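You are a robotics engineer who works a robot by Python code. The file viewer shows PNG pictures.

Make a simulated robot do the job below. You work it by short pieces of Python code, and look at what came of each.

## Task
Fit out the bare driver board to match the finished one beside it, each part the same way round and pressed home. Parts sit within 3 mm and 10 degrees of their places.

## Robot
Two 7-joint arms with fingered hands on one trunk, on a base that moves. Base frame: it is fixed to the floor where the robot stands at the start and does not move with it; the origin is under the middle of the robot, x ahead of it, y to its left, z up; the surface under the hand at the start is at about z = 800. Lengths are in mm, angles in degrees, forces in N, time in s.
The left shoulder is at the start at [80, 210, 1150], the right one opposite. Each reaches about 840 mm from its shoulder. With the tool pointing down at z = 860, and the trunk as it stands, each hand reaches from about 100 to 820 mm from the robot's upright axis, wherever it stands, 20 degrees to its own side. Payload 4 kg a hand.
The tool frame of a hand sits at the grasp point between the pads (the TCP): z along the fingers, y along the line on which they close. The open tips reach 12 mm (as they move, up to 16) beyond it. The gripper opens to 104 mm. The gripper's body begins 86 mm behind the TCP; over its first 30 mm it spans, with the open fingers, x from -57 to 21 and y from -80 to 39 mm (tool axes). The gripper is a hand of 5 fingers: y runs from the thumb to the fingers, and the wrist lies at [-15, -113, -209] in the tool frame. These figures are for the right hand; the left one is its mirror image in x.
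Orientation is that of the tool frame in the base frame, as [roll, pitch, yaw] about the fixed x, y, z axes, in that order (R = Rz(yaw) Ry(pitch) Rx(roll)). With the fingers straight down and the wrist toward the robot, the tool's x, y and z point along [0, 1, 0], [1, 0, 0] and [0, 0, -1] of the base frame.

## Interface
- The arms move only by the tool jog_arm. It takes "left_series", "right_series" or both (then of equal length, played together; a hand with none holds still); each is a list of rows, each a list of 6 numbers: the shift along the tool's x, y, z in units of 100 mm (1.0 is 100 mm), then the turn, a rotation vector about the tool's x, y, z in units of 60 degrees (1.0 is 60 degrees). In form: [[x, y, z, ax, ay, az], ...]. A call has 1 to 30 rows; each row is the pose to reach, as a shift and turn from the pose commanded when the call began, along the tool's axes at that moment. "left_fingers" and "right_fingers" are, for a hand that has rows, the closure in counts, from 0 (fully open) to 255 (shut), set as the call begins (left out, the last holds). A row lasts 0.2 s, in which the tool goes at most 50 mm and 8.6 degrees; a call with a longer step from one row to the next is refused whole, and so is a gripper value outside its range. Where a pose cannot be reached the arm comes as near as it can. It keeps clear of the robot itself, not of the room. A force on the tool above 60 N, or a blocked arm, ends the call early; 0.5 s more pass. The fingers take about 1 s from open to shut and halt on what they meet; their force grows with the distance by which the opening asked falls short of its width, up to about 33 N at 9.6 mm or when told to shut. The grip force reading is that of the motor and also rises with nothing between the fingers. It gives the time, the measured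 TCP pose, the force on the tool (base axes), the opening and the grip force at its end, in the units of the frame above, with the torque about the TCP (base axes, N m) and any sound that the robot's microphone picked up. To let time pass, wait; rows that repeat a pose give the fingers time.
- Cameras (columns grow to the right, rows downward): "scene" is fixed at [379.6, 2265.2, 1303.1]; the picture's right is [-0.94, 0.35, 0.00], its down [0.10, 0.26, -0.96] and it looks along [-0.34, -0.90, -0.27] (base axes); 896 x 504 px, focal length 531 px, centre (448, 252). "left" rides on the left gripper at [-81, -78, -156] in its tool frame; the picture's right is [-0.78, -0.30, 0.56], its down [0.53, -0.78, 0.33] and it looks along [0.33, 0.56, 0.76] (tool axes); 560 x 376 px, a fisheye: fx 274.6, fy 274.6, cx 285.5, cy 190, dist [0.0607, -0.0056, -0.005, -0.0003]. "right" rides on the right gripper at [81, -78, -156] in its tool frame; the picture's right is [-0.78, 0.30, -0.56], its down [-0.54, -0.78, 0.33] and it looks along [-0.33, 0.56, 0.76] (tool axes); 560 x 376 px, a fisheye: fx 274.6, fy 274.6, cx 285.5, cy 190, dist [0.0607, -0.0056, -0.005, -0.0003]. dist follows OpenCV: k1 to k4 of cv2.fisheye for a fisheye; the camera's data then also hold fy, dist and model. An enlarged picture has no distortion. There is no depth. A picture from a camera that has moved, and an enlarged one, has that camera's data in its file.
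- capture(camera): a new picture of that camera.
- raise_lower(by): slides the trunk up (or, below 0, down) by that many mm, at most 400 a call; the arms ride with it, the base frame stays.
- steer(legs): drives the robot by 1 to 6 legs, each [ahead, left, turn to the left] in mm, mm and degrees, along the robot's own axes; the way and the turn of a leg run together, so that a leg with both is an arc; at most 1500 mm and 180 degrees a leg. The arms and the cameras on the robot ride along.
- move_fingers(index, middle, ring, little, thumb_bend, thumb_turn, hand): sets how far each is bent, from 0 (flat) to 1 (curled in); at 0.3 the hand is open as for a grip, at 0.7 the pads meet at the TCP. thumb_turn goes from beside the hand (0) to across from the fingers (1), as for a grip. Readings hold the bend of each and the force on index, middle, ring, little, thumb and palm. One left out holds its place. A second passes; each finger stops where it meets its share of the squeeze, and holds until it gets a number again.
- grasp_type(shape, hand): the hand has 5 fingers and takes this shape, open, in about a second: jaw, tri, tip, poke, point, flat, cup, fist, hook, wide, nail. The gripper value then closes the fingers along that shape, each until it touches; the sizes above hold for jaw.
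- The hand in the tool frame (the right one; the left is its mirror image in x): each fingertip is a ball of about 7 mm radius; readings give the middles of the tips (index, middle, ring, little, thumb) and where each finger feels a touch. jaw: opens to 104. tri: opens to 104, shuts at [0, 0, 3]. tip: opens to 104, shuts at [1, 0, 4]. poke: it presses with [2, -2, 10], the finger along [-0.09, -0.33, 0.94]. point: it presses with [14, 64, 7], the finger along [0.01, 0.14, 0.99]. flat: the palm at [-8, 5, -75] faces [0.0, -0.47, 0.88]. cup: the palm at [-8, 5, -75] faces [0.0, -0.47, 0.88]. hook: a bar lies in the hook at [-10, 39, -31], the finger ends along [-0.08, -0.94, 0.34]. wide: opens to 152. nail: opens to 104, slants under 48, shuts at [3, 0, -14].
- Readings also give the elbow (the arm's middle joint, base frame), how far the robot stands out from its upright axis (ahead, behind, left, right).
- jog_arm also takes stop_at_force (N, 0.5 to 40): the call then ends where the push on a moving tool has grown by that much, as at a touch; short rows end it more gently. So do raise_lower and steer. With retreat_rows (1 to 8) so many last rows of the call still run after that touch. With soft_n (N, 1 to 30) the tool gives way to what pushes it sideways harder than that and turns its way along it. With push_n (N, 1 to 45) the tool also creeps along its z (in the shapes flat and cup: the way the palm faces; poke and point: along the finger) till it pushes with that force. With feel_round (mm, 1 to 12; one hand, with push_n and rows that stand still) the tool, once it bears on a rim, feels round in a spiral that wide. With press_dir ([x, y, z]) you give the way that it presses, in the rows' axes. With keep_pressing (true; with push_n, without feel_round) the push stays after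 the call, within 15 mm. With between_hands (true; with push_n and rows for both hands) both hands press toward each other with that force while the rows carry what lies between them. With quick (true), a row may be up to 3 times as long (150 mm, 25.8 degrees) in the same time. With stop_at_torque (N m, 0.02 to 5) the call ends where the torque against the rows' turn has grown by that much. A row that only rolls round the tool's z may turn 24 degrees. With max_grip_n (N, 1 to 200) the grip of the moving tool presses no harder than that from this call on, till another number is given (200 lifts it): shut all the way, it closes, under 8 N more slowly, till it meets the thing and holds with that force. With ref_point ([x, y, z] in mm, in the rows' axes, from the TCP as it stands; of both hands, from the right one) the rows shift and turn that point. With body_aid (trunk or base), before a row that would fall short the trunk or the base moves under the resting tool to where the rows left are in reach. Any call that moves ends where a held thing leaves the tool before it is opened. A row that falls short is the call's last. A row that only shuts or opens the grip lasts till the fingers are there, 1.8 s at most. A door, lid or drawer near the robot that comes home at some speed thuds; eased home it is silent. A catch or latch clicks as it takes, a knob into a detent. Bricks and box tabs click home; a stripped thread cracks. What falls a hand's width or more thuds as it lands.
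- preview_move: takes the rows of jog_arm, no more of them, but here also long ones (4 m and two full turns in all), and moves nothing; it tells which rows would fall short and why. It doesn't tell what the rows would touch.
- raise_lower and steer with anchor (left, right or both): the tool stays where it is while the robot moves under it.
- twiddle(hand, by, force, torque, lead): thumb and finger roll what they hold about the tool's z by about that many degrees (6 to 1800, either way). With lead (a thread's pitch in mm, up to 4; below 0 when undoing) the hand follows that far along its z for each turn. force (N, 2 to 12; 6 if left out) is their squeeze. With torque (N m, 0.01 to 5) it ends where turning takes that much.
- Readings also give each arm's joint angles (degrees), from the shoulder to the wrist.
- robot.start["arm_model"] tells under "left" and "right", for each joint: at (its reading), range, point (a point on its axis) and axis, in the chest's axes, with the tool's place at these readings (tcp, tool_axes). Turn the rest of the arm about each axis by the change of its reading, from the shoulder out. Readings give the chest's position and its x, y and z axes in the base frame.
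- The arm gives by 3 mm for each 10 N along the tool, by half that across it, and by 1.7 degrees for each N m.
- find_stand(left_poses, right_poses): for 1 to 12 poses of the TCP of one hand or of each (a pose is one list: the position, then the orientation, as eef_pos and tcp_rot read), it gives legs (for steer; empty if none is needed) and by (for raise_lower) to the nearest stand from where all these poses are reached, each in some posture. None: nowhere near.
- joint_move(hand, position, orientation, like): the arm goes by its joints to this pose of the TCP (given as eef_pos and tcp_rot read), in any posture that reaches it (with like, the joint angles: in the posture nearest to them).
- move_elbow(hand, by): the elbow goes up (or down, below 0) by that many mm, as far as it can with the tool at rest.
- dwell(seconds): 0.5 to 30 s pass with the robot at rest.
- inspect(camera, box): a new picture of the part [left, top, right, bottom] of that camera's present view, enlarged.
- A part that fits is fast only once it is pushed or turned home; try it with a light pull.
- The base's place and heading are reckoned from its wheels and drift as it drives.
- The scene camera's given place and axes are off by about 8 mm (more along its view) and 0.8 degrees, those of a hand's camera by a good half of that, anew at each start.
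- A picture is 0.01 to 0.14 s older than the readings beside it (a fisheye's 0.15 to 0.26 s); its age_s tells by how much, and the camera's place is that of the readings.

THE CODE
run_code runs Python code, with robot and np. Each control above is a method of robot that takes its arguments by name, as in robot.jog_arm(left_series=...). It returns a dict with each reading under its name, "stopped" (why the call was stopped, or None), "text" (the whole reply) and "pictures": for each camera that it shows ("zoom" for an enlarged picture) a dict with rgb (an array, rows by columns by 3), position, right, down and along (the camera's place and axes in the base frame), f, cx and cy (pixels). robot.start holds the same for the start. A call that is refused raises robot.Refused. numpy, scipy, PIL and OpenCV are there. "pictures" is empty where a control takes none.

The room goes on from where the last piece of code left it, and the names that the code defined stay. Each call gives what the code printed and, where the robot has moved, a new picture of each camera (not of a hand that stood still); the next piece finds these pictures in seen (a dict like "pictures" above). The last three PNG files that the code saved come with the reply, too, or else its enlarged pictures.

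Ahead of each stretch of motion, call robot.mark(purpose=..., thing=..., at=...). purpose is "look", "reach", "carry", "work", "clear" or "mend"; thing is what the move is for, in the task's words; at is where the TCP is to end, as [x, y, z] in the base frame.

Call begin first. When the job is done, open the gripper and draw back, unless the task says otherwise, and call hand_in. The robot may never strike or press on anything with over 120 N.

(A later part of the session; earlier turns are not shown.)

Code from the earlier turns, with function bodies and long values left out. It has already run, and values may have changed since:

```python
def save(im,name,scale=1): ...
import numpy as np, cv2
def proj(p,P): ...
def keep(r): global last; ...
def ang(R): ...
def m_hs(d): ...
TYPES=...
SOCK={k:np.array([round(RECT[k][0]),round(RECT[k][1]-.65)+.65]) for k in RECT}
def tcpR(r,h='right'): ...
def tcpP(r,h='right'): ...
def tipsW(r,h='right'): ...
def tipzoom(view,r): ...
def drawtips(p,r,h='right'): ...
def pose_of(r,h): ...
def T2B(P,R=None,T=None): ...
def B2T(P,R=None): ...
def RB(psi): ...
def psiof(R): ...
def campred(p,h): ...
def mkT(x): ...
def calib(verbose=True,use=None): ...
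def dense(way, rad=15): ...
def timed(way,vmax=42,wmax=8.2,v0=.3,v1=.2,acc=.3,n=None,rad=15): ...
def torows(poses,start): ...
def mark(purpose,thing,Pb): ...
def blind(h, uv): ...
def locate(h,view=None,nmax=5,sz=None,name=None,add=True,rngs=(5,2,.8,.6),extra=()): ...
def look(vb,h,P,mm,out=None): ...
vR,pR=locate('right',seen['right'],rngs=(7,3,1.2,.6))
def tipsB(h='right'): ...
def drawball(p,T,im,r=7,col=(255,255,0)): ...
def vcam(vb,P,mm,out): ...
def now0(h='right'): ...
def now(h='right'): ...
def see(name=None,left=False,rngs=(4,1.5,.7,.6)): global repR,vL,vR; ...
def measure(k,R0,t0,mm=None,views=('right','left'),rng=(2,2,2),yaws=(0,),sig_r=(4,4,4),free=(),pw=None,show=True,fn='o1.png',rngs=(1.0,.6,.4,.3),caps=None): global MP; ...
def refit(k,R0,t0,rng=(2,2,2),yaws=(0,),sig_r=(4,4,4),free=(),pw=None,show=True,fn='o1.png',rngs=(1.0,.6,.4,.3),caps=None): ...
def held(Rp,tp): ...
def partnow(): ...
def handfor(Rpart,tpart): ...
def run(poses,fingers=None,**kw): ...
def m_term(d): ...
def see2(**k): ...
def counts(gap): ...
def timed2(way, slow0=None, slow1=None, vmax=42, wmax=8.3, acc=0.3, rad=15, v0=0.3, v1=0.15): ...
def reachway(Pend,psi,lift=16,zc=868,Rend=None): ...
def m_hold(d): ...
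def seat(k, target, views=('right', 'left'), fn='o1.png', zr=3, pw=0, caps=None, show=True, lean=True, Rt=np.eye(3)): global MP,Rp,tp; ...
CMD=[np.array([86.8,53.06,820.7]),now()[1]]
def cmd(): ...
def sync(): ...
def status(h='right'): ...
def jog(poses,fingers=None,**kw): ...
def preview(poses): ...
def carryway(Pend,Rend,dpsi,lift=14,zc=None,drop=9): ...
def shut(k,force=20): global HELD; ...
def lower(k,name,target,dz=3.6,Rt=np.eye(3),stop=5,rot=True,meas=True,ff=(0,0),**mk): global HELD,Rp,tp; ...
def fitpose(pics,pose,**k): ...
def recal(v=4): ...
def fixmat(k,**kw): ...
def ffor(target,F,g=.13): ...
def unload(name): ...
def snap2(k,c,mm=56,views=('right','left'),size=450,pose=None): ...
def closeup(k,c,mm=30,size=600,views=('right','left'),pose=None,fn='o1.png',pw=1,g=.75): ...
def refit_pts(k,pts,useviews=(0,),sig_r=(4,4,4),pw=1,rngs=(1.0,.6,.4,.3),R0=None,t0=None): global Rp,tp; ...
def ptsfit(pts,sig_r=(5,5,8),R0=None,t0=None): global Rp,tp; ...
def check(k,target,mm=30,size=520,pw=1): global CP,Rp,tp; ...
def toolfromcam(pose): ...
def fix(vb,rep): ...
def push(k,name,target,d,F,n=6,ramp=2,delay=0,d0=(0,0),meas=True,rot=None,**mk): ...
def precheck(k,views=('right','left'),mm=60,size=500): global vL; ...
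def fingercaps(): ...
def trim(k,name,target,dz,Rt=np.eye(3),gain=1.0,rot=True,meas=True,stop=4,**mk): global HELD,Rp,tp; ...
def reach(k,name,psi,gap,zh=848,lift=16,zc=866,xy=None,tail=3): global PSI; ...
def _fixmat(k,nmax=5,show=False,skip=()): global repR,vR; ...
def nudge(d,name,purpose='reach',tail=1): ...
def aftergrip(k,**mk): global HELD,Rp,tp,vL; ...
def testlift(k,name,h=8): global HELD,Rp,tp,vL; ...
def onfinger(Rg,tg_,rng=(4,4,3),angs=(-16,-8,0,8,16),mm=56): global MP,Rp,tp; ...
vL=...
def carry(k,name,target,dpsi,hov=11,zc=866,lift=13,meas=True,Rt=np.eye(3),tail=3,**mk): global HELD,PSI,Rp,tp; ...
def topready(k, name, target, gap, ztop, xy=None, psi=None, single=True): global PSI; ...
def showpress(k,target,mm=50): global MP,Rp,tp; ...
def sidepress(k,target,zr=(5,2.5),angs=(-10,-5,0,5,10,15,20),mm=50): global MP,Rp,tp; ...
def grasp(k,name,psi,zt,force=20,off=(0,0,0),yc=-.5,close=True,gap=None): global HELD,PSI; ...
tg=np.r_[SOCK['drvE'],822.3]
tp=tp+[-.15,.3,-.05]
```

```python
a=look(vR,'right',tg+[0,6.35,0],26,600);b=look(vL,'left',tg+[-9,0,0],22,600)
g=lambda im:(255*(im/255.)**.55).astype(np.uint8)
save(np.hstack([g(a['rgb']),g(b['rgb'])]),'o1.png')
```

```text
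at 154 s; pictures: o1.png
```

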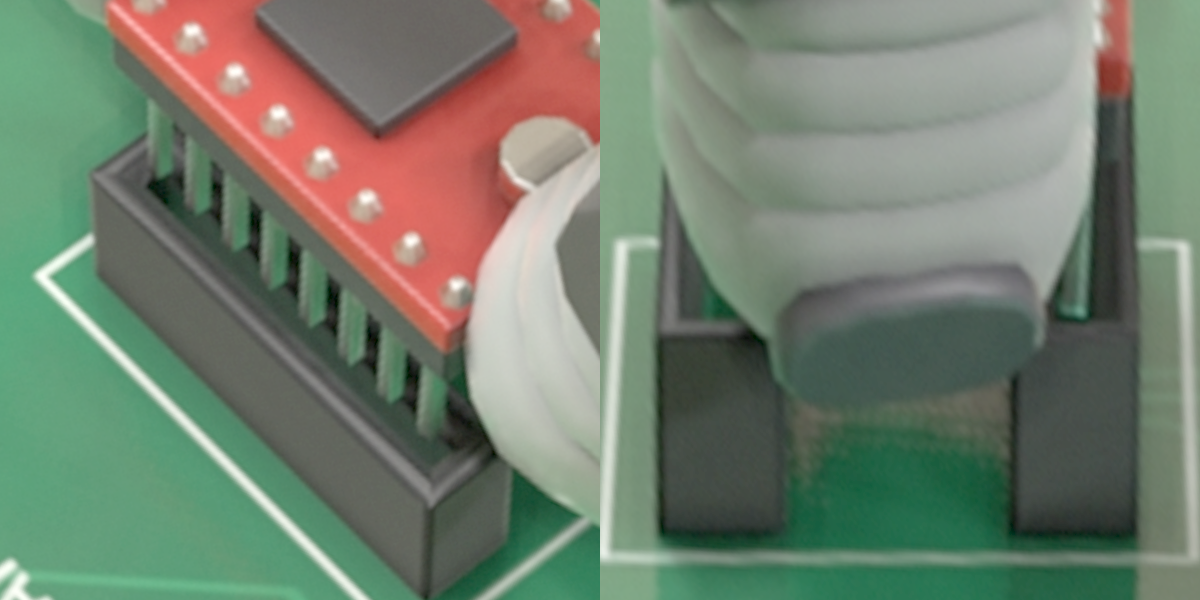

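```python
topready('drvR','red stepper driver',tg,28,834.2,single=False)
showpress('drvR',tg)
```

```text
t 155.6 uvz [ 33.9 -20.4 853.1] psi -90.5 lean [-0.1 -0.2] F [-1.1 -0.1 -0.3] w 27.5 grip 0.0 elbow [ -31. -328. 1007.]
t 156.9 uvz [ 32.6 -21.2 852. ] psi -90.5 lean [ 0.1 -0.1] F [0.6 0.9 0.6] w 0.1 grip 4.1 elbow [ -23. -327. 1008.]
hand-asked [ 0.48 -1.04  0.9 ] index [ 37.9 -18.6 847. ]
  fit n [206, 276] mad [0.13, 0.07] {}
drvR at [ 31.81 -18.4  826.26] yaw,lean [-0.31 -1.82  3.57] vs guess [-0.19 -0.05 -2.04]
error [-0.19 -0.05  3.96]
at 157 s; pictures: scene, right, o1.png
```

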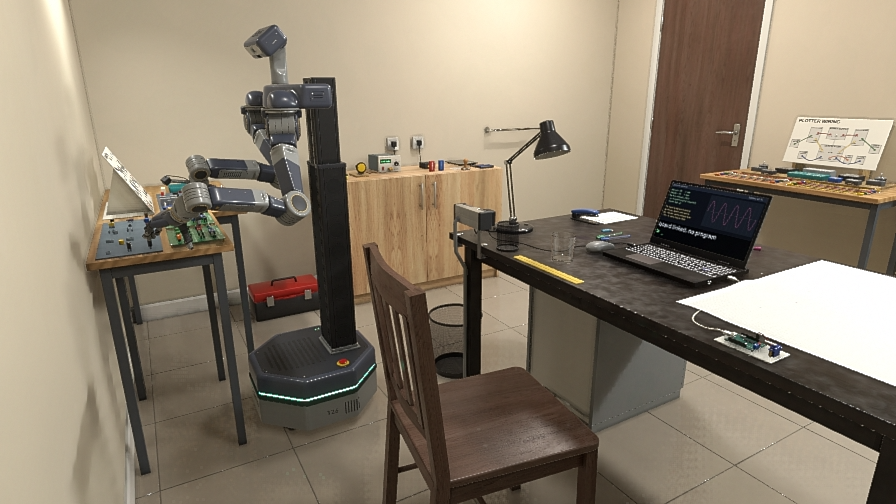

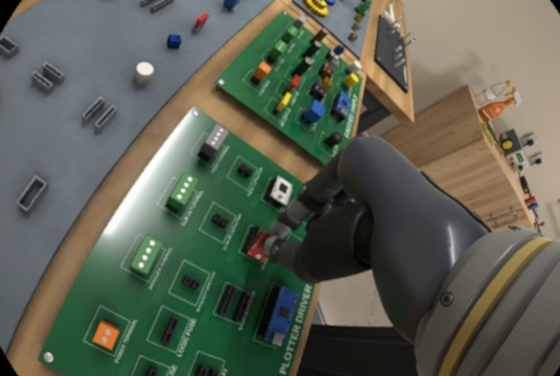

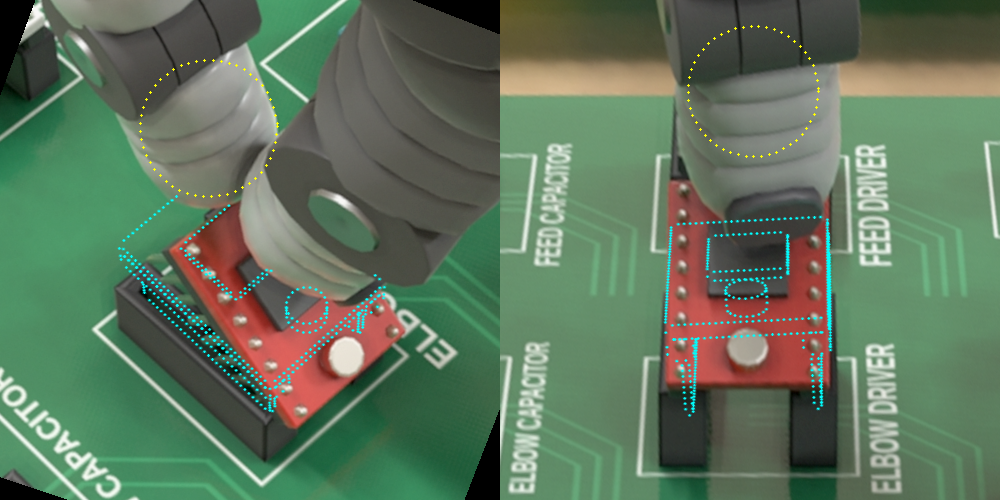

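```python
MP=[look(v_,h,tg+[0,0,8],44,560) for v_,h in((vR,'right'),(vL,'left'))]
Rp,tp=refit('drvR',np.eye(3),tg+[-2,0,5],rng=(3,.6,2.5),yaws=[(0,a,0) for a in (-35,-30,-25,-20,-15,15,20,25,30)],sig_r=(3,8,3));print('error',(tp-tg).round(2))
save(np.hstack([g(q['rgb']) for q in MP]),'o2.png');print(TYPES['drv'][1] if 'drv' in TYPES else TYPES.keys())
```

```text
fit n [290, 336] mad [0.05, 0.03] {}
drvR at [ 28.12 -18.3  828.95] yaw,lean [ 2.000e-02 -4.035e+01  1.020e+00] vs guess [-1.88  0.05  1.65]
error [-3.88  0.05  6.65]
{'h': 4.0, 'hh': 2.4, 'lx': 22, 'ly': 16, 'cx': 2, 'ch': 1, 'cs': 8, 'ox': -8, 'oy': 0, 'oh': 2, 'ps': 6.4, 'pl': 7, 'px': 19}
at 157 s; pictures: o1.png, o2.png
```

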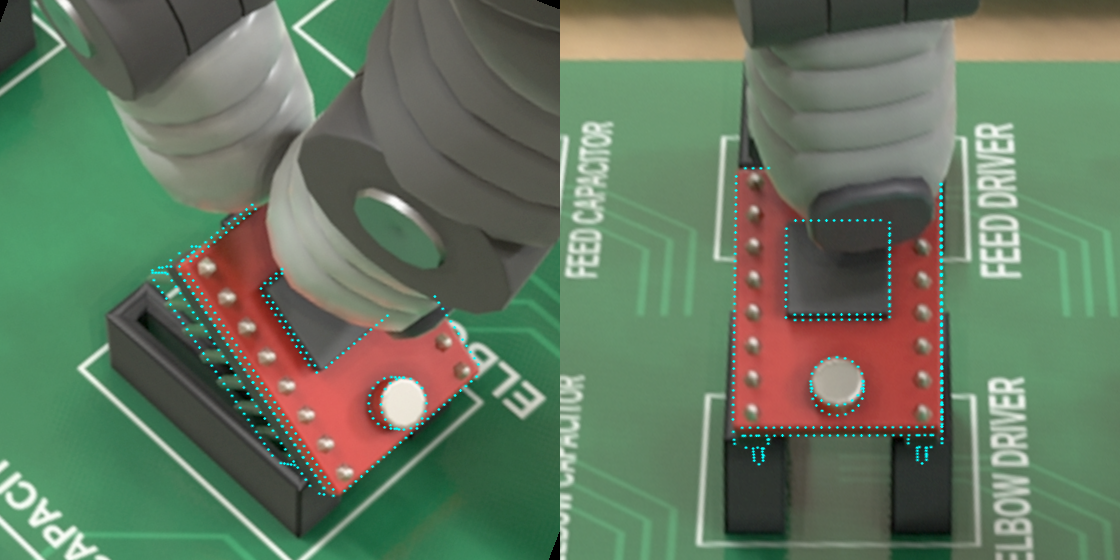

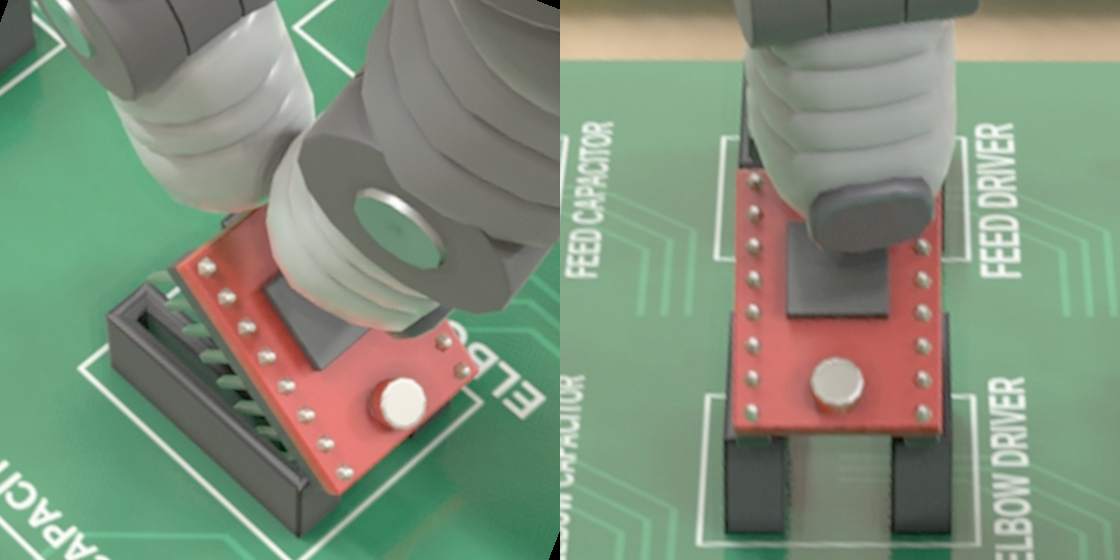

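```python
sync();P0,R0=cmd();ib=tipsB()[0];print(tipsB()[[0,4]].round(1));off=P0-ib;vv=-17.9
way=[(P0,R0)]+[(np.array([u,vv,z])+off,R0,r_) for u,z,r_ in ((32,848.6,4),(25.6,847,4),(25.6,841.9,2.5),(29,841.1,2))]+[(np.array([37.4,vv,840.7])+off,R0)]
ps=timed2(way,vmax=4.5,acc=.6,v0=.8,v1=.5);ps+=[ps[-1]]*2;print(len(ps))
mark('mend','red stepper driver',ps[-1][0]);jog(ps,stop_at_force=4)
see2(left=True);print(tipsB()[[0,4]].round(1))
MP=[look(v_,h,tg+[0,0,8],44,560) for v_,h in((vR,'right'),(vL,'left'))]
Rp,tp=refit('drvR',np.eye(3),tg+[-1,0,6],rng=(2.5,.6,2),yaws=[(0,a,0) for a in (-35,-30,-25,-20,-15,-10,-5,0,5,10,15)],sig_r=(3,8,3));print('error',(tp-tg).round(2))
```

```text
[[ 37.9 -18.6 847. ]
 [ 24.5 -20.1 848.3]]
10
t 159.0 uvz [ 33.6 -19.4 843.8] psi -90.3 lean [0.1 0. ] F [ 1.1 -0.1 -0.1] w 0.1 grip 7.7 elbow [ -21. -322. 1007.]
[[ 34.  -17.1 840.4]
 [ 23.1 -20.3 840.8]]
  fit n [243, 224] mad [0.06, 0.06] {}
drvR at [ 31.49 -18.   826.64] yaw,lean [  1.12 -15.97   4.38] vs guess [ 0.49  0.35 -1.66]
error [-0.51  0.35  4.34]
at 165 s; pictures: scene, right, o1.png
```

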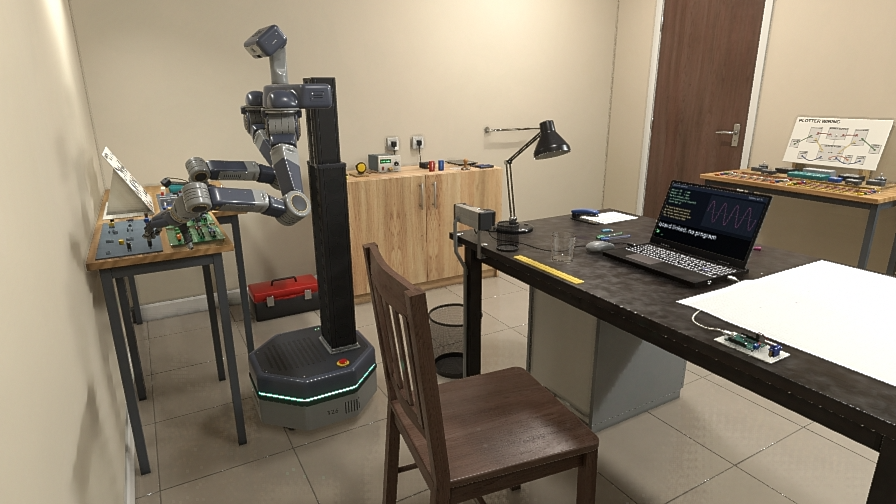

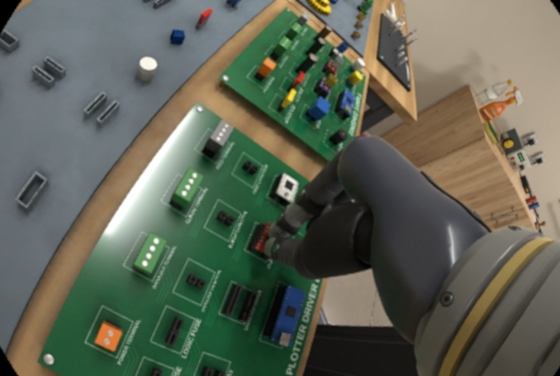

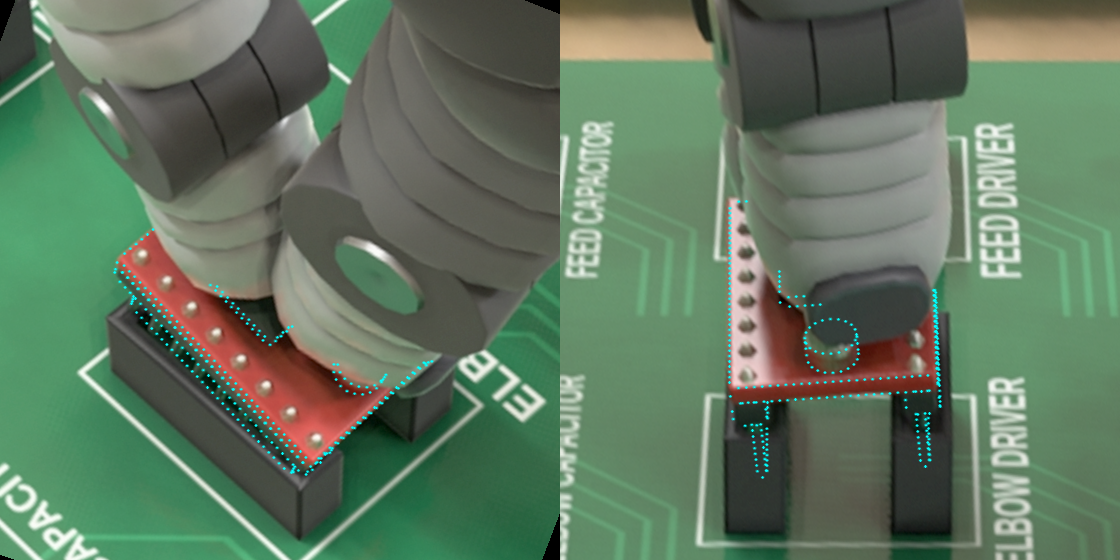

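```python
print(now()[0].round(2),CMD[0].round(2),last['right_fingertips'][0],last['right_fingertips'][4])
a=look(vR,'right',tg+[4,6.35,2],20,600);b=look(vR,'right',tg+[0,0,12],50,600);im=g(b['rgb']).copy();drawball(b,tipsB()[0],im,6.5);drawball(b,tipsB()[4],im,7.3)
save(np.hstack([g(a['rgb']),im]),'o1.png')
```

```text
[ 31.97 -18.9  844.7 ] [ 32.48 -19.46 845.29] [1.8, 2.0, 4.3] [-1.5, -8.9, 3.9]
at 167 s; pictures: o1.png
```

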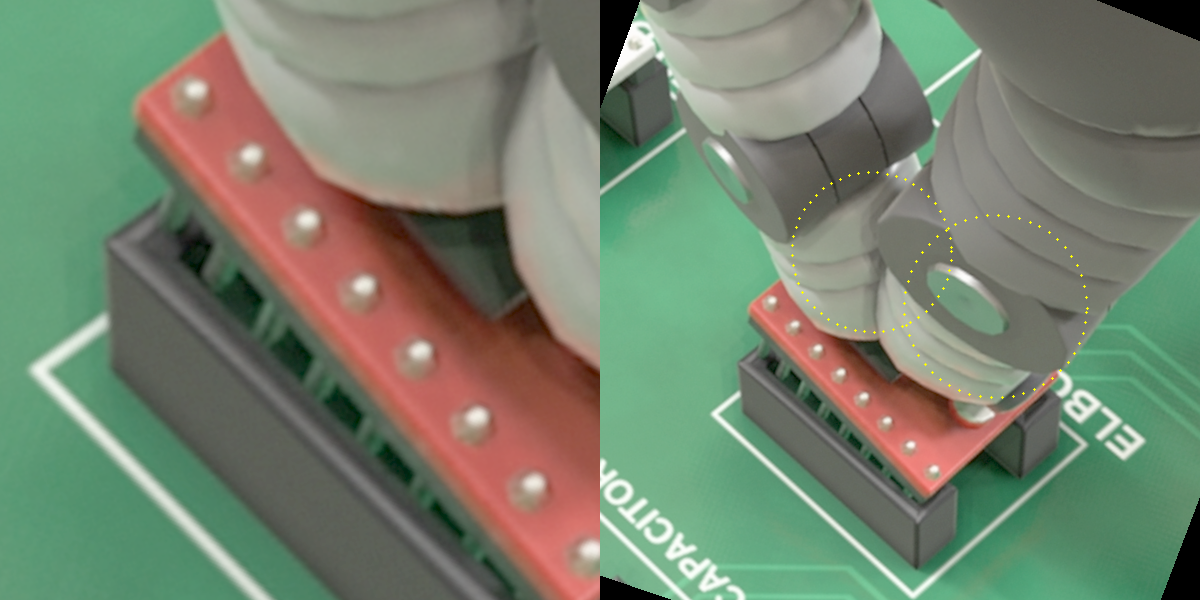

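```python
sync();P0,R0=cmd();mark('mend','red stepper driver',P0+[5,0,-3])
jog([(P0+[2,0,0],R0),(P0+[3.2,0,-.4],R0)])
P,R=cmd();jog([(P+np.array([2,-.3,0])*np.clip(i/3,0,1),R) for i in range(7)],push_n=4.5,press_dir=[0,0,1])
see2(left=True);print(tipsB()[[0,4]].round(1),last['right_touch'])
MP=[look(v_,h,tg+[0,0,8],44,560) for v_,h in((vR,'right'),(vL,'left'))]
Rp,tp=refit('drvR',np.eye(3),tg+[0,0,4],rng=(1.5,.6,2.5),yaws=[(0,a,0) for a in (-20,-15,-10,-5,0,5,10,15)],sig_r=(3,8,3));print('error',(tp-tg).round(2))
```

```text
t 168.4 uvz [ 34.8 -18.  845.4] psi -90.4 lean [ 0.1 -0. ] F [-1.4 -0.3  2.1] w 0.1 grip 8.7 elbow [ -22. -326. 1008.]
t 170.3 uvz [ 35.9 -17.8 845. ] psi -90.4 lean [0.1 0.1] F [-2.1 -0.1  3.5] w 0.1 grip 8.1 elbow [ -22. -325. 1002.]
[[ 37.7 -16.3 841.6]
 [ 25.7 -19.  840. ]] [[3.4, 0.9, 5.8], None, None, None, None]
  fit n [245, 192] mad [0.05, 0.05] {}
drvR at [ 31.77 -18.31 826.46] yaw,lean [  1.   -13.19   1.64] vs guess [-0.23  0.04  0.16]
error [-0.23  0.04  4.16]
at 170 s; pictures: scene, right, o1.png
```

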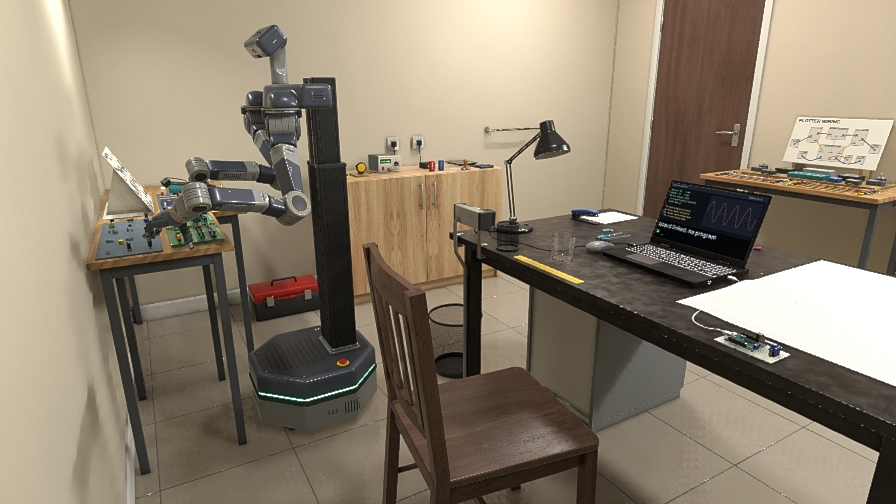

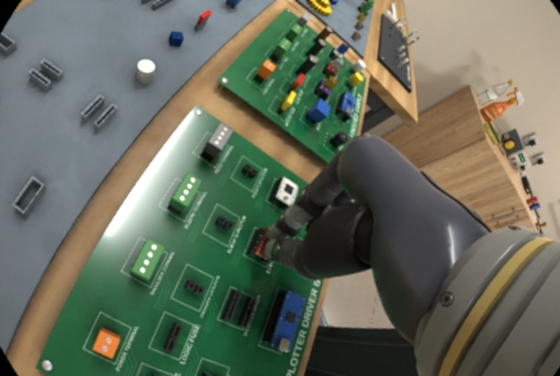

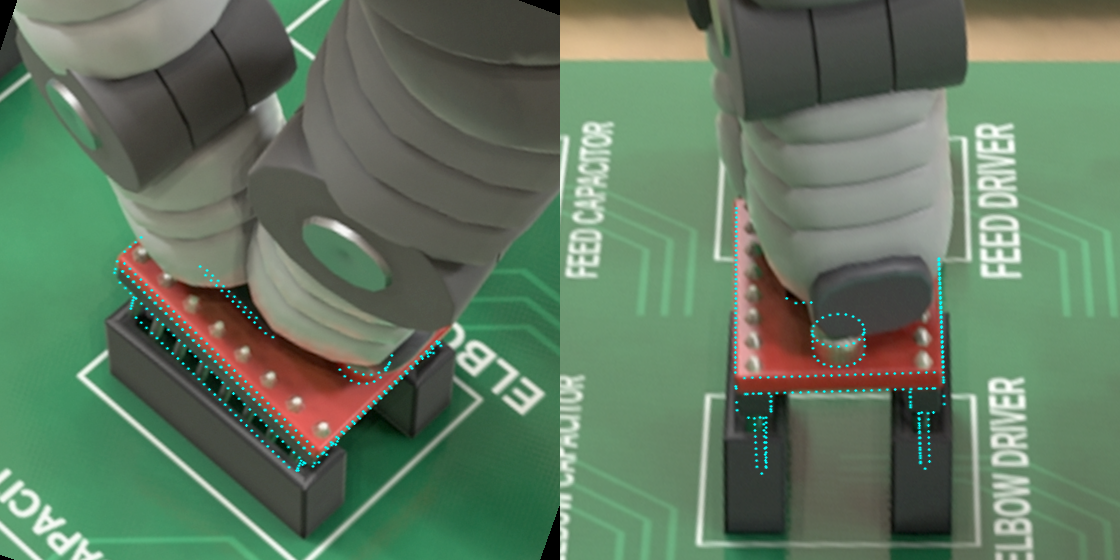

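```python
P,R=cmd();mark('mend','red stepper driver',P+[2,0,-3]);jog([(P+np.array([2,-.6,0])*np.clip((i+1)/3,0,1),R) for i in range(7)],push_n=7.5,press_dir=[0,0,1])
see2(left=True);print(tipsB()[[0,4]].round(1),last['right_touch'],last['right_finger forces'])
MP=[look(v_,h,tg+[0,0,8],44,560) for v_,h in((vR,'right'),(vL,'left'))]
Rp,tp=refit('drvR',np.eye(3),tg+[0,0,3],rng=(1.,.6,2.5),yaws=[(0,a,0) for a in (-15,-10,-5,0,5,10,15)],sig_r=(3,8,3));print('error',(tp-tg).round(2))
```

```text
t 172.0 uvz [ 37.3 -18.3 843. ] psi -90.2 lean [0.2 0.1] F [-3.2  0.9  8.2] w 0.1 grip 7.9 elbow [ -24. -327. 1003.]
[[ 36.6 -16.8 840.4]
 [ 26.6 -19.6 840.2]] [[3.5, 0.7, 6.5], None, None, None, [0.6, -9.8, 8.1]] [8.7, 0.1, 0.0, 0.0, 7.6, 0.0]
  fit n [261, 196] mad [0.05, 0.04] {}
drvR at [ 31.72 -18.35 826.41] yaw,lean [  0.74 -13.58   1.02] vs guess [-0.28  0.    1.11]
error [-0.28  0.    4.11]
at 172 s; pictures: scene, o1.png
```

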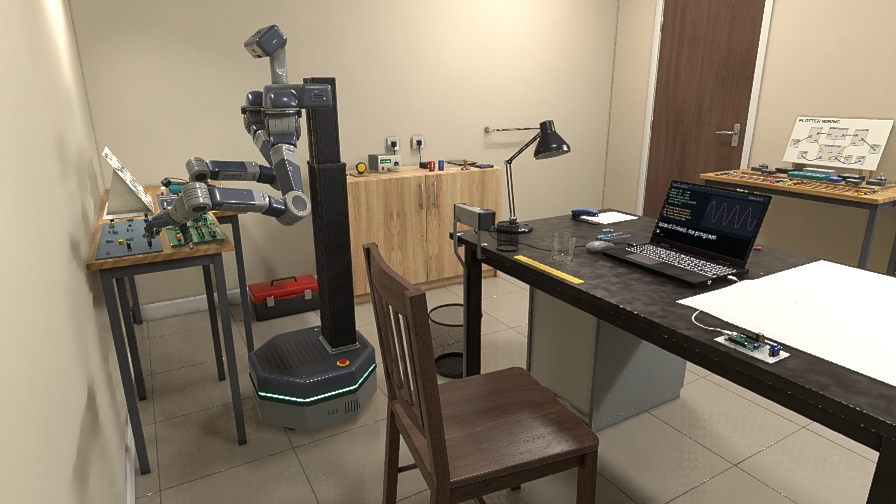

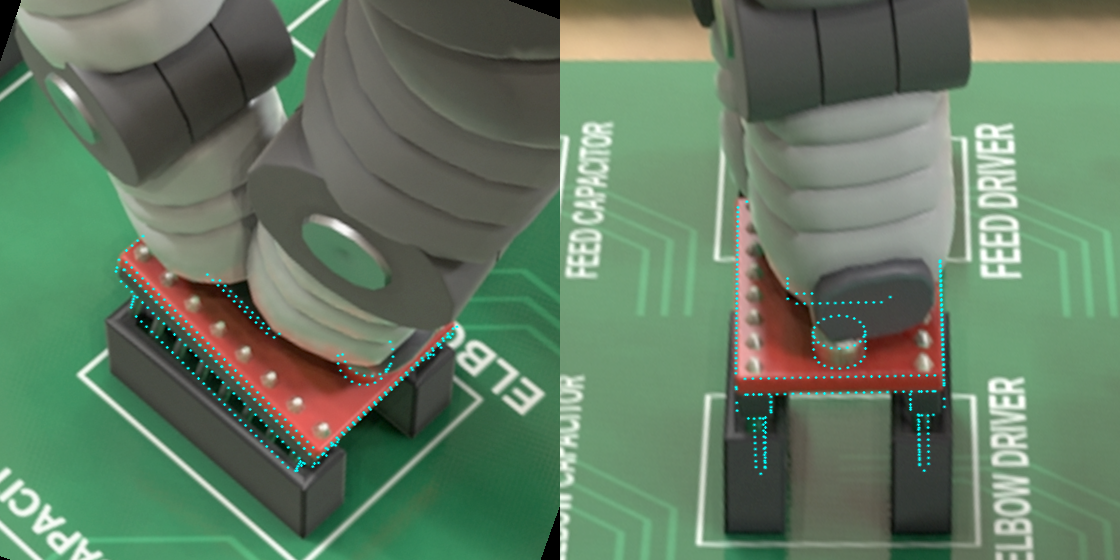

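```python
P,R=cmd();mark('mend','red stepper driver',P+[-4,0,-3]);jog([(P+np.array([-4.6,0,0])*np.clip((i+1)/5,0,1),R) for i in range(9)],push_n=5.5,press_dir=[0,0,1])
def lookR(k,zr=3):
    global MP,Rp,tp
    see2(left=True);print(now()[0].round(1),tipsB()[[0,4]].round(1),last['right_touch'],last['right_finger forces'])
    MP=[look(v_,h,tg+[0,0,8],44,560) for v_,h in((vR,'right'),(vL,'left'))]
    Rp,tp=refit(k,np.eye(3),tg+[0,0,zr],rng=(1.,.6,2.8),yaws=[(0,a,0) for a in (-20,-15,-10,-5,0,5,10,15)],sig_r=(3,8,3));print('error',(tp-tg).round(2))
lookR('drvR')
```

```text
t 174.0 uvz [ 34.8 -19.6 843.7] psi -90.5 lean [0.5 0.1] F [0.6 0.5 6.2] w 0.1 grip 7.4 elbow [ -20. -328. 1006.]
[ 34.7 -18.6 844.1] [[ 36.1 -16.2 841.2]
 [ 25.5 -20.7 841.4]] [[3.5, 2.9, 8.2], None, None, None, None] [8.9, 0.0, 0.0, 0.0, 0.0, 0.1]
  fit n [270, 197] mad [0.05, 0.05] {}
drvR at [ 31.69 -18.37 826.2 ] yaw,lean [  0.11 -12.99   1.09] vs guess [-0.31 -0.02  0.9 ]
error [-0.31 -0.02  3.9 ]
at 180 s; pictures: scene, o1.png
```

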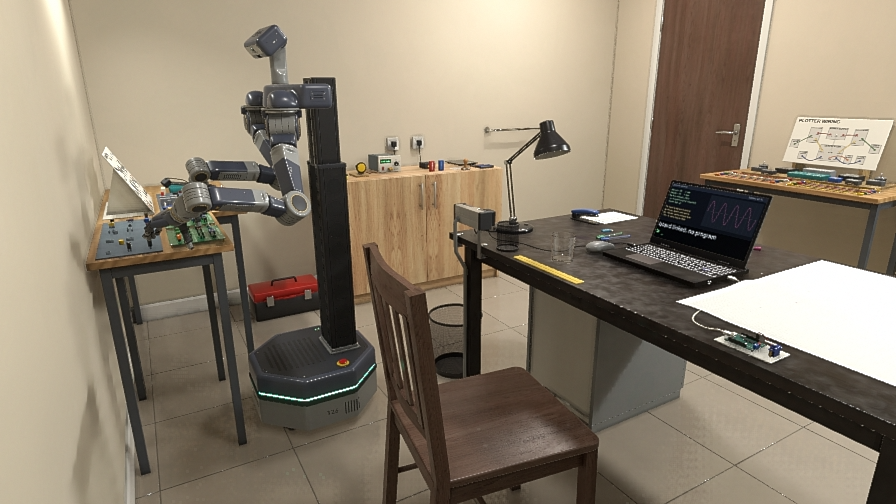

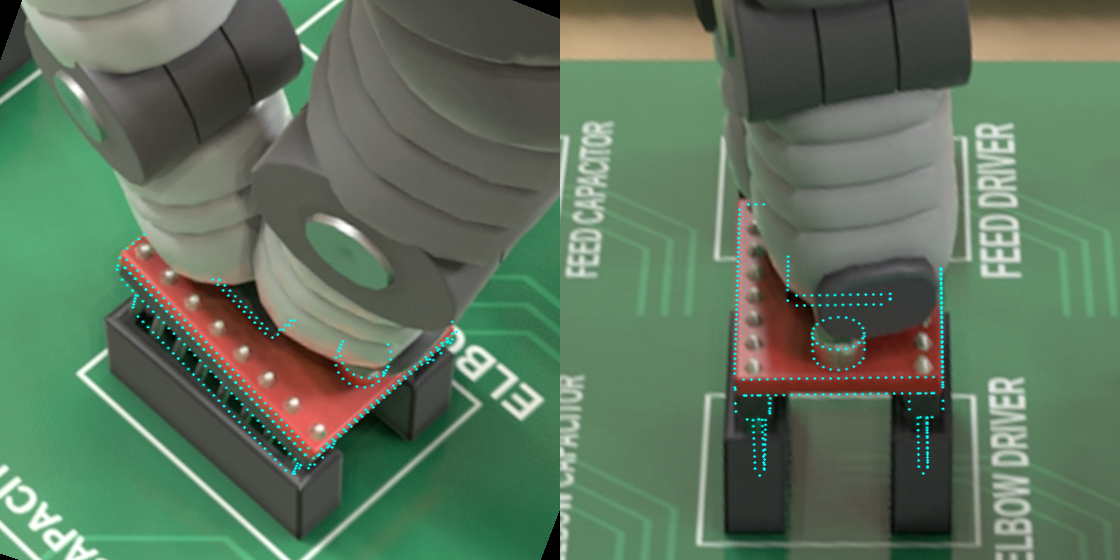

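```python
P,R=cmd();mark('mend','red stepper driver',P+[-1,0,-4]);jog([(P+np.array([-1.3,-.5,0])*np.clip((i+1)/2,0,1),R) for i in range(7)],push_n=11,press_dir=[0,0,1])
lookR('drvR',2.5)
```

```text
t 182.2 uvz [ 34.3 -19.  843.7] psi -90.4 lean [0.6 0.2] F [ 0.5  1.8 11.1] w 0.1 grip 8.0 elbow [ -20. -328. 1006.]
[ 34.5 -19.  843.8] [[ 35.8 -17.3 840.9]
 [ 25.3 -21.1 841. ]] [[3.4, 3.2, 9.2], None, None, None, None] [12.8, 0.0, 0.0, 0.1, 0.0, 0.1]
  fit n [270, 192] mad [0.05, 0.07] {}
drvR at [ 31.52 -18.39 826.26] yaw,lean [  0.39 -12.96   1.2 ] vs guess [-0.48 -0.04  1.46]
error [-0.48 -0.04  3.96]
at 182 s; pictures: scene, o1.png
```

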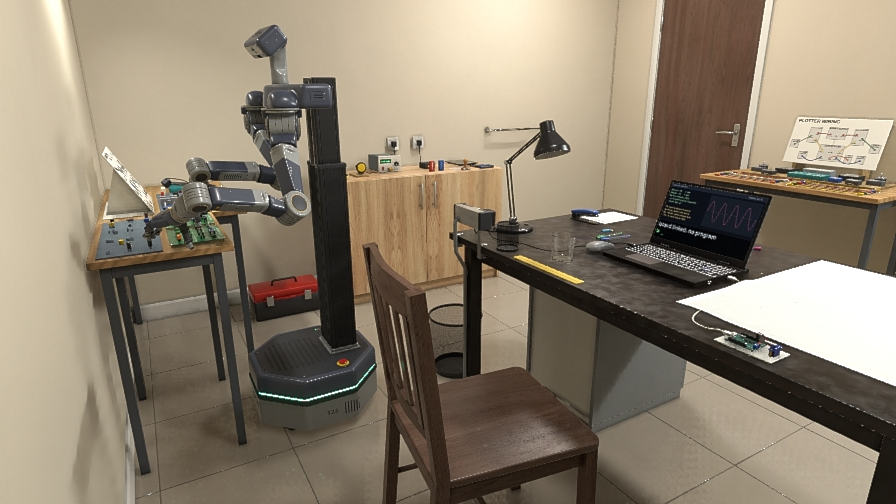

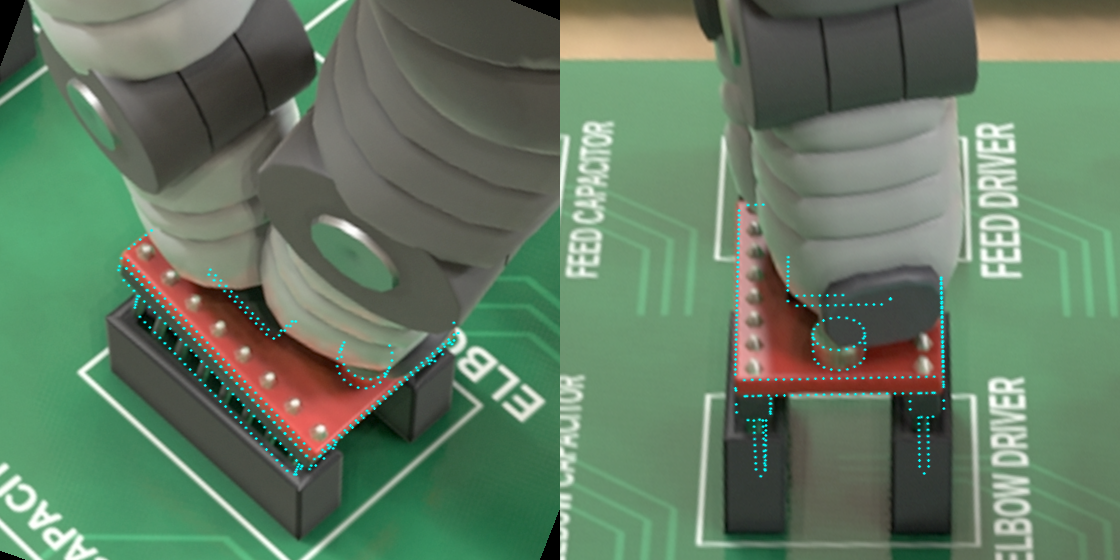

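```python
P,R=cmd();mark('mend','red stepper driver',P+[-3,0,-3]);jog([(P+np.array([-4,.8,0])*np.clip((i+1)/4,0,1),R) for i in range(8)],push_n=8.5,press_dir=[0,0,1])
lookR('drvR',2.5)
```

```text
t 184.3 uvz [ 31.5 -17.8 844.8] psi -90.4 lean [0.8 0.1] F [4.4 0.6 7.3] w 0.1 grip 4.4 elbow [ -21. -327. 1004.]
weak pose fit 633 0.04230717842214915
Traceback (most recent call last):
  File "code121", line 2, in <module>
    lookR('drvR',2.5)
    ~~~~~^^^^^^^^^^^^
  File "code119", line 4, in lookR
    see2(left=True);print(now()[0].round(1),tipsB()[[0,4]].round(1),last['right_touch'],last['right_finger forces'])
                                                                    ~~~~^^^^^^^^^^^^^^^
KeyError: 'right_touch'
at 189 s; pictures: scene, 1218_zoom.png, 1219_zoom.png, 1220_zoom.png
```

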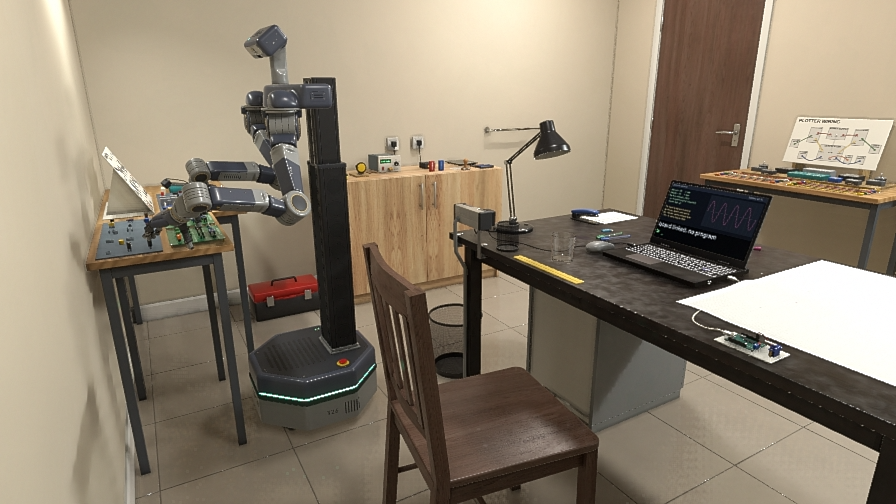

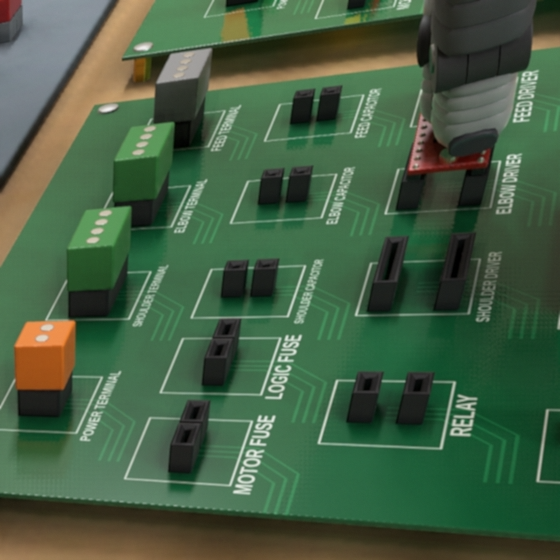

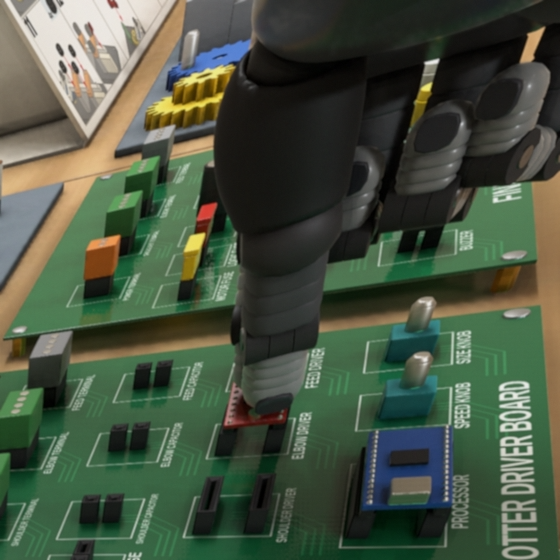

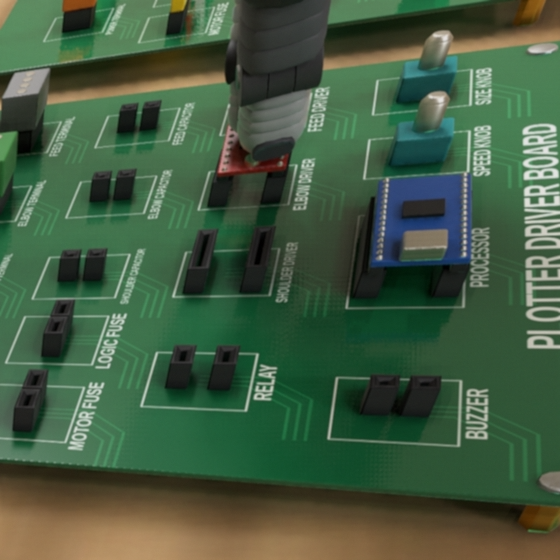

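```python
def lookR(k,zr=3):
    global MP,Rp,tp
    see2(left=True);print(now()[0].round(1),tipsB()[[0,4]].round(1),last.get('right_touch'),last.get('right_finger forces'))
    MP=[look(v_,h,tg+[0,0,8],44,560) for v_,h in((vR,'right'),(vL,'left'))]
    Rp,tp=refit(k,np.eye(3),tg+[0,0,zr],rng=(1.,.6,2.8),yaws=[(0,a,0) for a in (-20,-15,-10,-5,0,5,10,15)],sig_r=(3,8,3));print('error',(tp-tg).round(2))
lookR('drvR',2.5);print(last['text'])
a=look(vR,'right',np.r_[SOCK['drvS'],822.1]+[0,6.35,-1],26,700);b=look(vR,'right',tg+[4,6.35,2],18,700)
for q,c in((a,np.r_[SOCK['drvS'],822.1]),(b,tg-[0,0,.2])):
    q['im']=g(q['rgb']).copy()
    for du in (-11,-10,-9.5,9.5,10,11,12):
        x,y=proj(q,c+[du,6.35,0]);cv2.circle(q['im'],(int(x),int(y)),2,(0,255,255),-1)
save(np.hstack([a['im'],b['im']]),'o2.png')
```

```text
[ 31.5 -19.  842.8] [[ 31.1 -17.5 839.9]
 [ 22.3 -21.  840.1]] None [0.0, 0.0, 0.0, 0.1, 0.0, 0.1]
  fit n [250, 173] mad [0.04, 0.06] {}
drvR at [ 30.76 -18.34 825.75] yaw,lean [  0.95 -17.77   1.78] vs guess [-1.24  0.01  0.95]
error [-1.24  0.01  3.45]
time: 184.3
left_eef_pos: [640.2, 521.4, 874.1]
left_tcp_rot: [161.9, 17.7, 52.7]
left_force: [0.6, 0.0, 1.1]
left_mean force: [0.09, 0.03, 0.07]
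left_wrist_torque: [0.01, 0.01, 0.0]
left_gripper_width: 104.0
left_gripper_force: 0.2
left_shape: jaw
left_bend: [0.3, 0.3, 0.3, 0.3, 0.3, 0.97]
left_finger forces: [0.0, 0.1, 0.0, 0.0, 0.1, 0.1]
left_fingertips: [[-6.0, 57.6, 3.4], [11.4, 59.4, 4.1], [28.5, 59.3, -0.1], [42.7, 56.6, -18.6], [0.2, -59.2, 2.1]]
left_joint angles: [73.2, 39.2, -52.4, 77.2, 86.4, -88.2, -53.6]
left_elbow: [286.9, 536.8, 949.8]
right_eef_pos: [602.2, 171.6, 841.3]
right_tcp_rot: [179.2, 0.0, 9.8]
right_force: [1.4, -4.2, 7.3]
right_mean force: [1.44, -2.96, 7.6]
right_wrist_torque: [-0.05, -0.04, 0.01]
right_gripper_width: 0.1
right_gripper_force: 4.4
right_shape: tip
right_bend: [0.7, 0.98, 0.99, 1.0, 0.7, 1.0]
right_finger forces: [0.0, 0.0, 0.0, 0.1, 0.0, 0.1]
right_fingertips: [[1.5, -0.4, 2.9], [-9.0, -4.4, -53.8], [-24.1, -5.7, -60.5], [-35.9, -7.1, -67.1], [-2.1, -9.2, 2.6]]
right_joint angles: [-90.2, 52.6, 75.5, 82.0, -88.2, -104.4, 98.4]
right_elbow: [288.7, 167.6, 1002.1]
right joints allow a turn about the tool's z of: [90.0, -190.0]
trunk travel left (down, up): [-565.0, 275.0]
robot x, y, heading: [237.0, 132.8, 9.5]
stands out: [545.0, 270.0, 542.0, 283.0]
chest position: [237.8, 136.8, 1189.4]
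chest axes: [[0.9857, 0.1684, -0.0013], [-0.1684, 0.9857, -0.0012], [0.0011, 0.0014, 1.0]]
at 197 s; pictures: o1.png, o2.png
```

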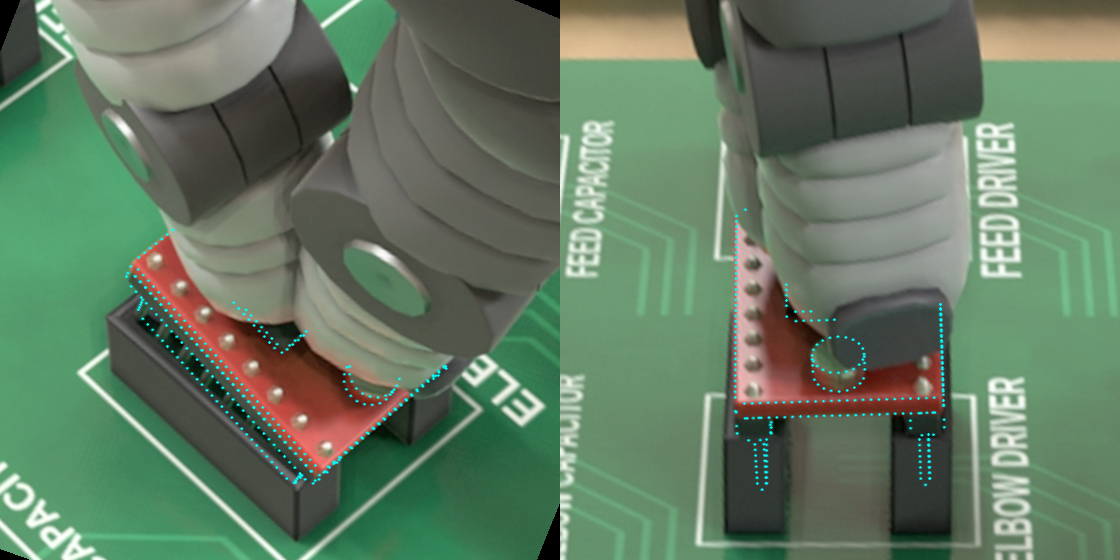

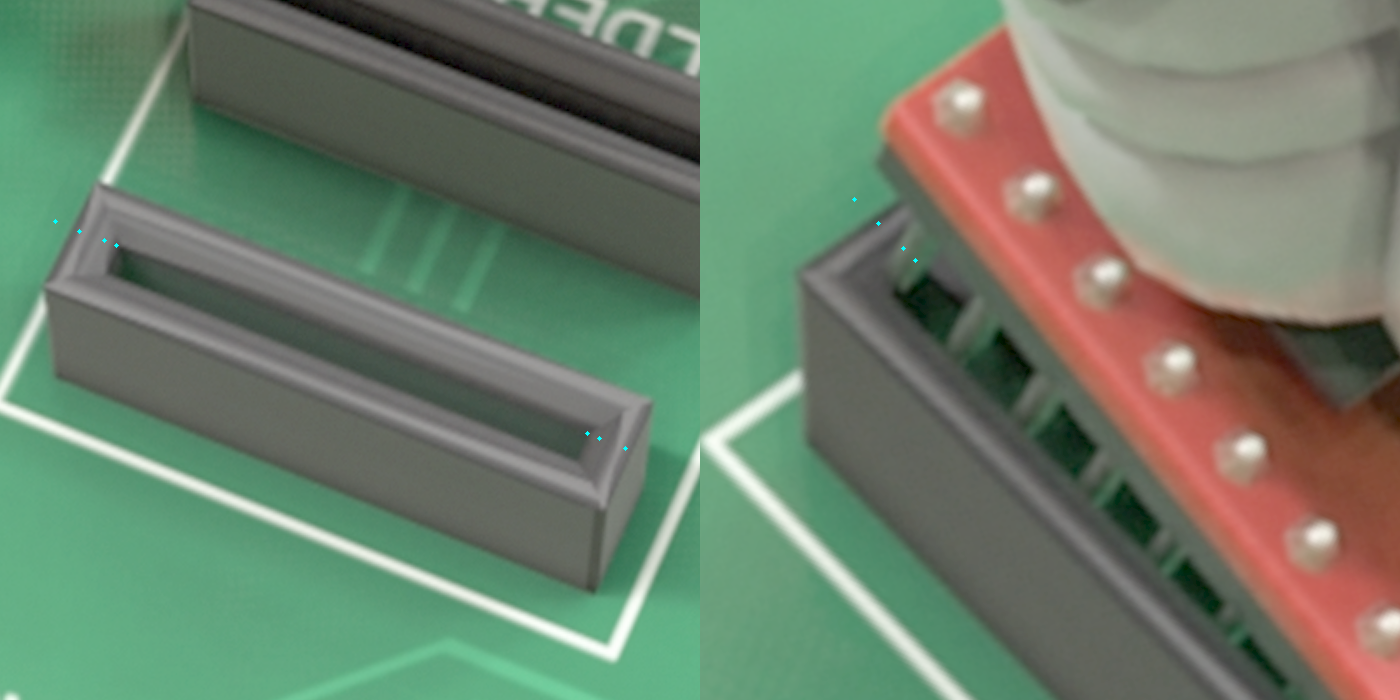

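```python
P0,R0=now();Pc=CMD[0].copy();print(Pc,P0)
mark('mend','red stepper driver',P0+[8,0,4])
ps=[(np.r_[Pc[:2]+[1.5,0],P0[2]+1.5],R0),(np.r_[P0[:2]+[1,0],P0[2]+4.5],RB(-90))]+[(np.array([u,-18.6,P0[2]+5]),RB(-90)) for u in (35.5,38,38,38)]
jog(ps,255,max_grip_n=14);lookR('drvR',4);sync()
```

```text
[ 29.27287364 -19.49678156 841.10262254] [ 31.45136831 -18.98580701 842.77023355]
t 199.5 uvz [ 36.9 -18.7 845.8] psi -90.2 lean [0.4 0.1] F [ 0.6  0.3 -0.3] w 0.1 grip 14.2 elbow [ -23. -325. 1001.]
[ 38.2 -17.9 846.5] [[ 41.  -16.  842.9]
 [ 31.9 -21.1 842.9]] None [0.0, 0.0, 0.0, 0.0, 0.0, 0.0]
  fit n [313, 268] mad [0.05, 0.06] {}
drvR at [ 30.75 -18.28 825.96] yaw,lean [  1.17 -18.45   1.72] vs guess [-1.25  0.07 -0.34]
error [-1.25  0.07  3.66]
at 205 s; pictures: scene, right, o1.png
```

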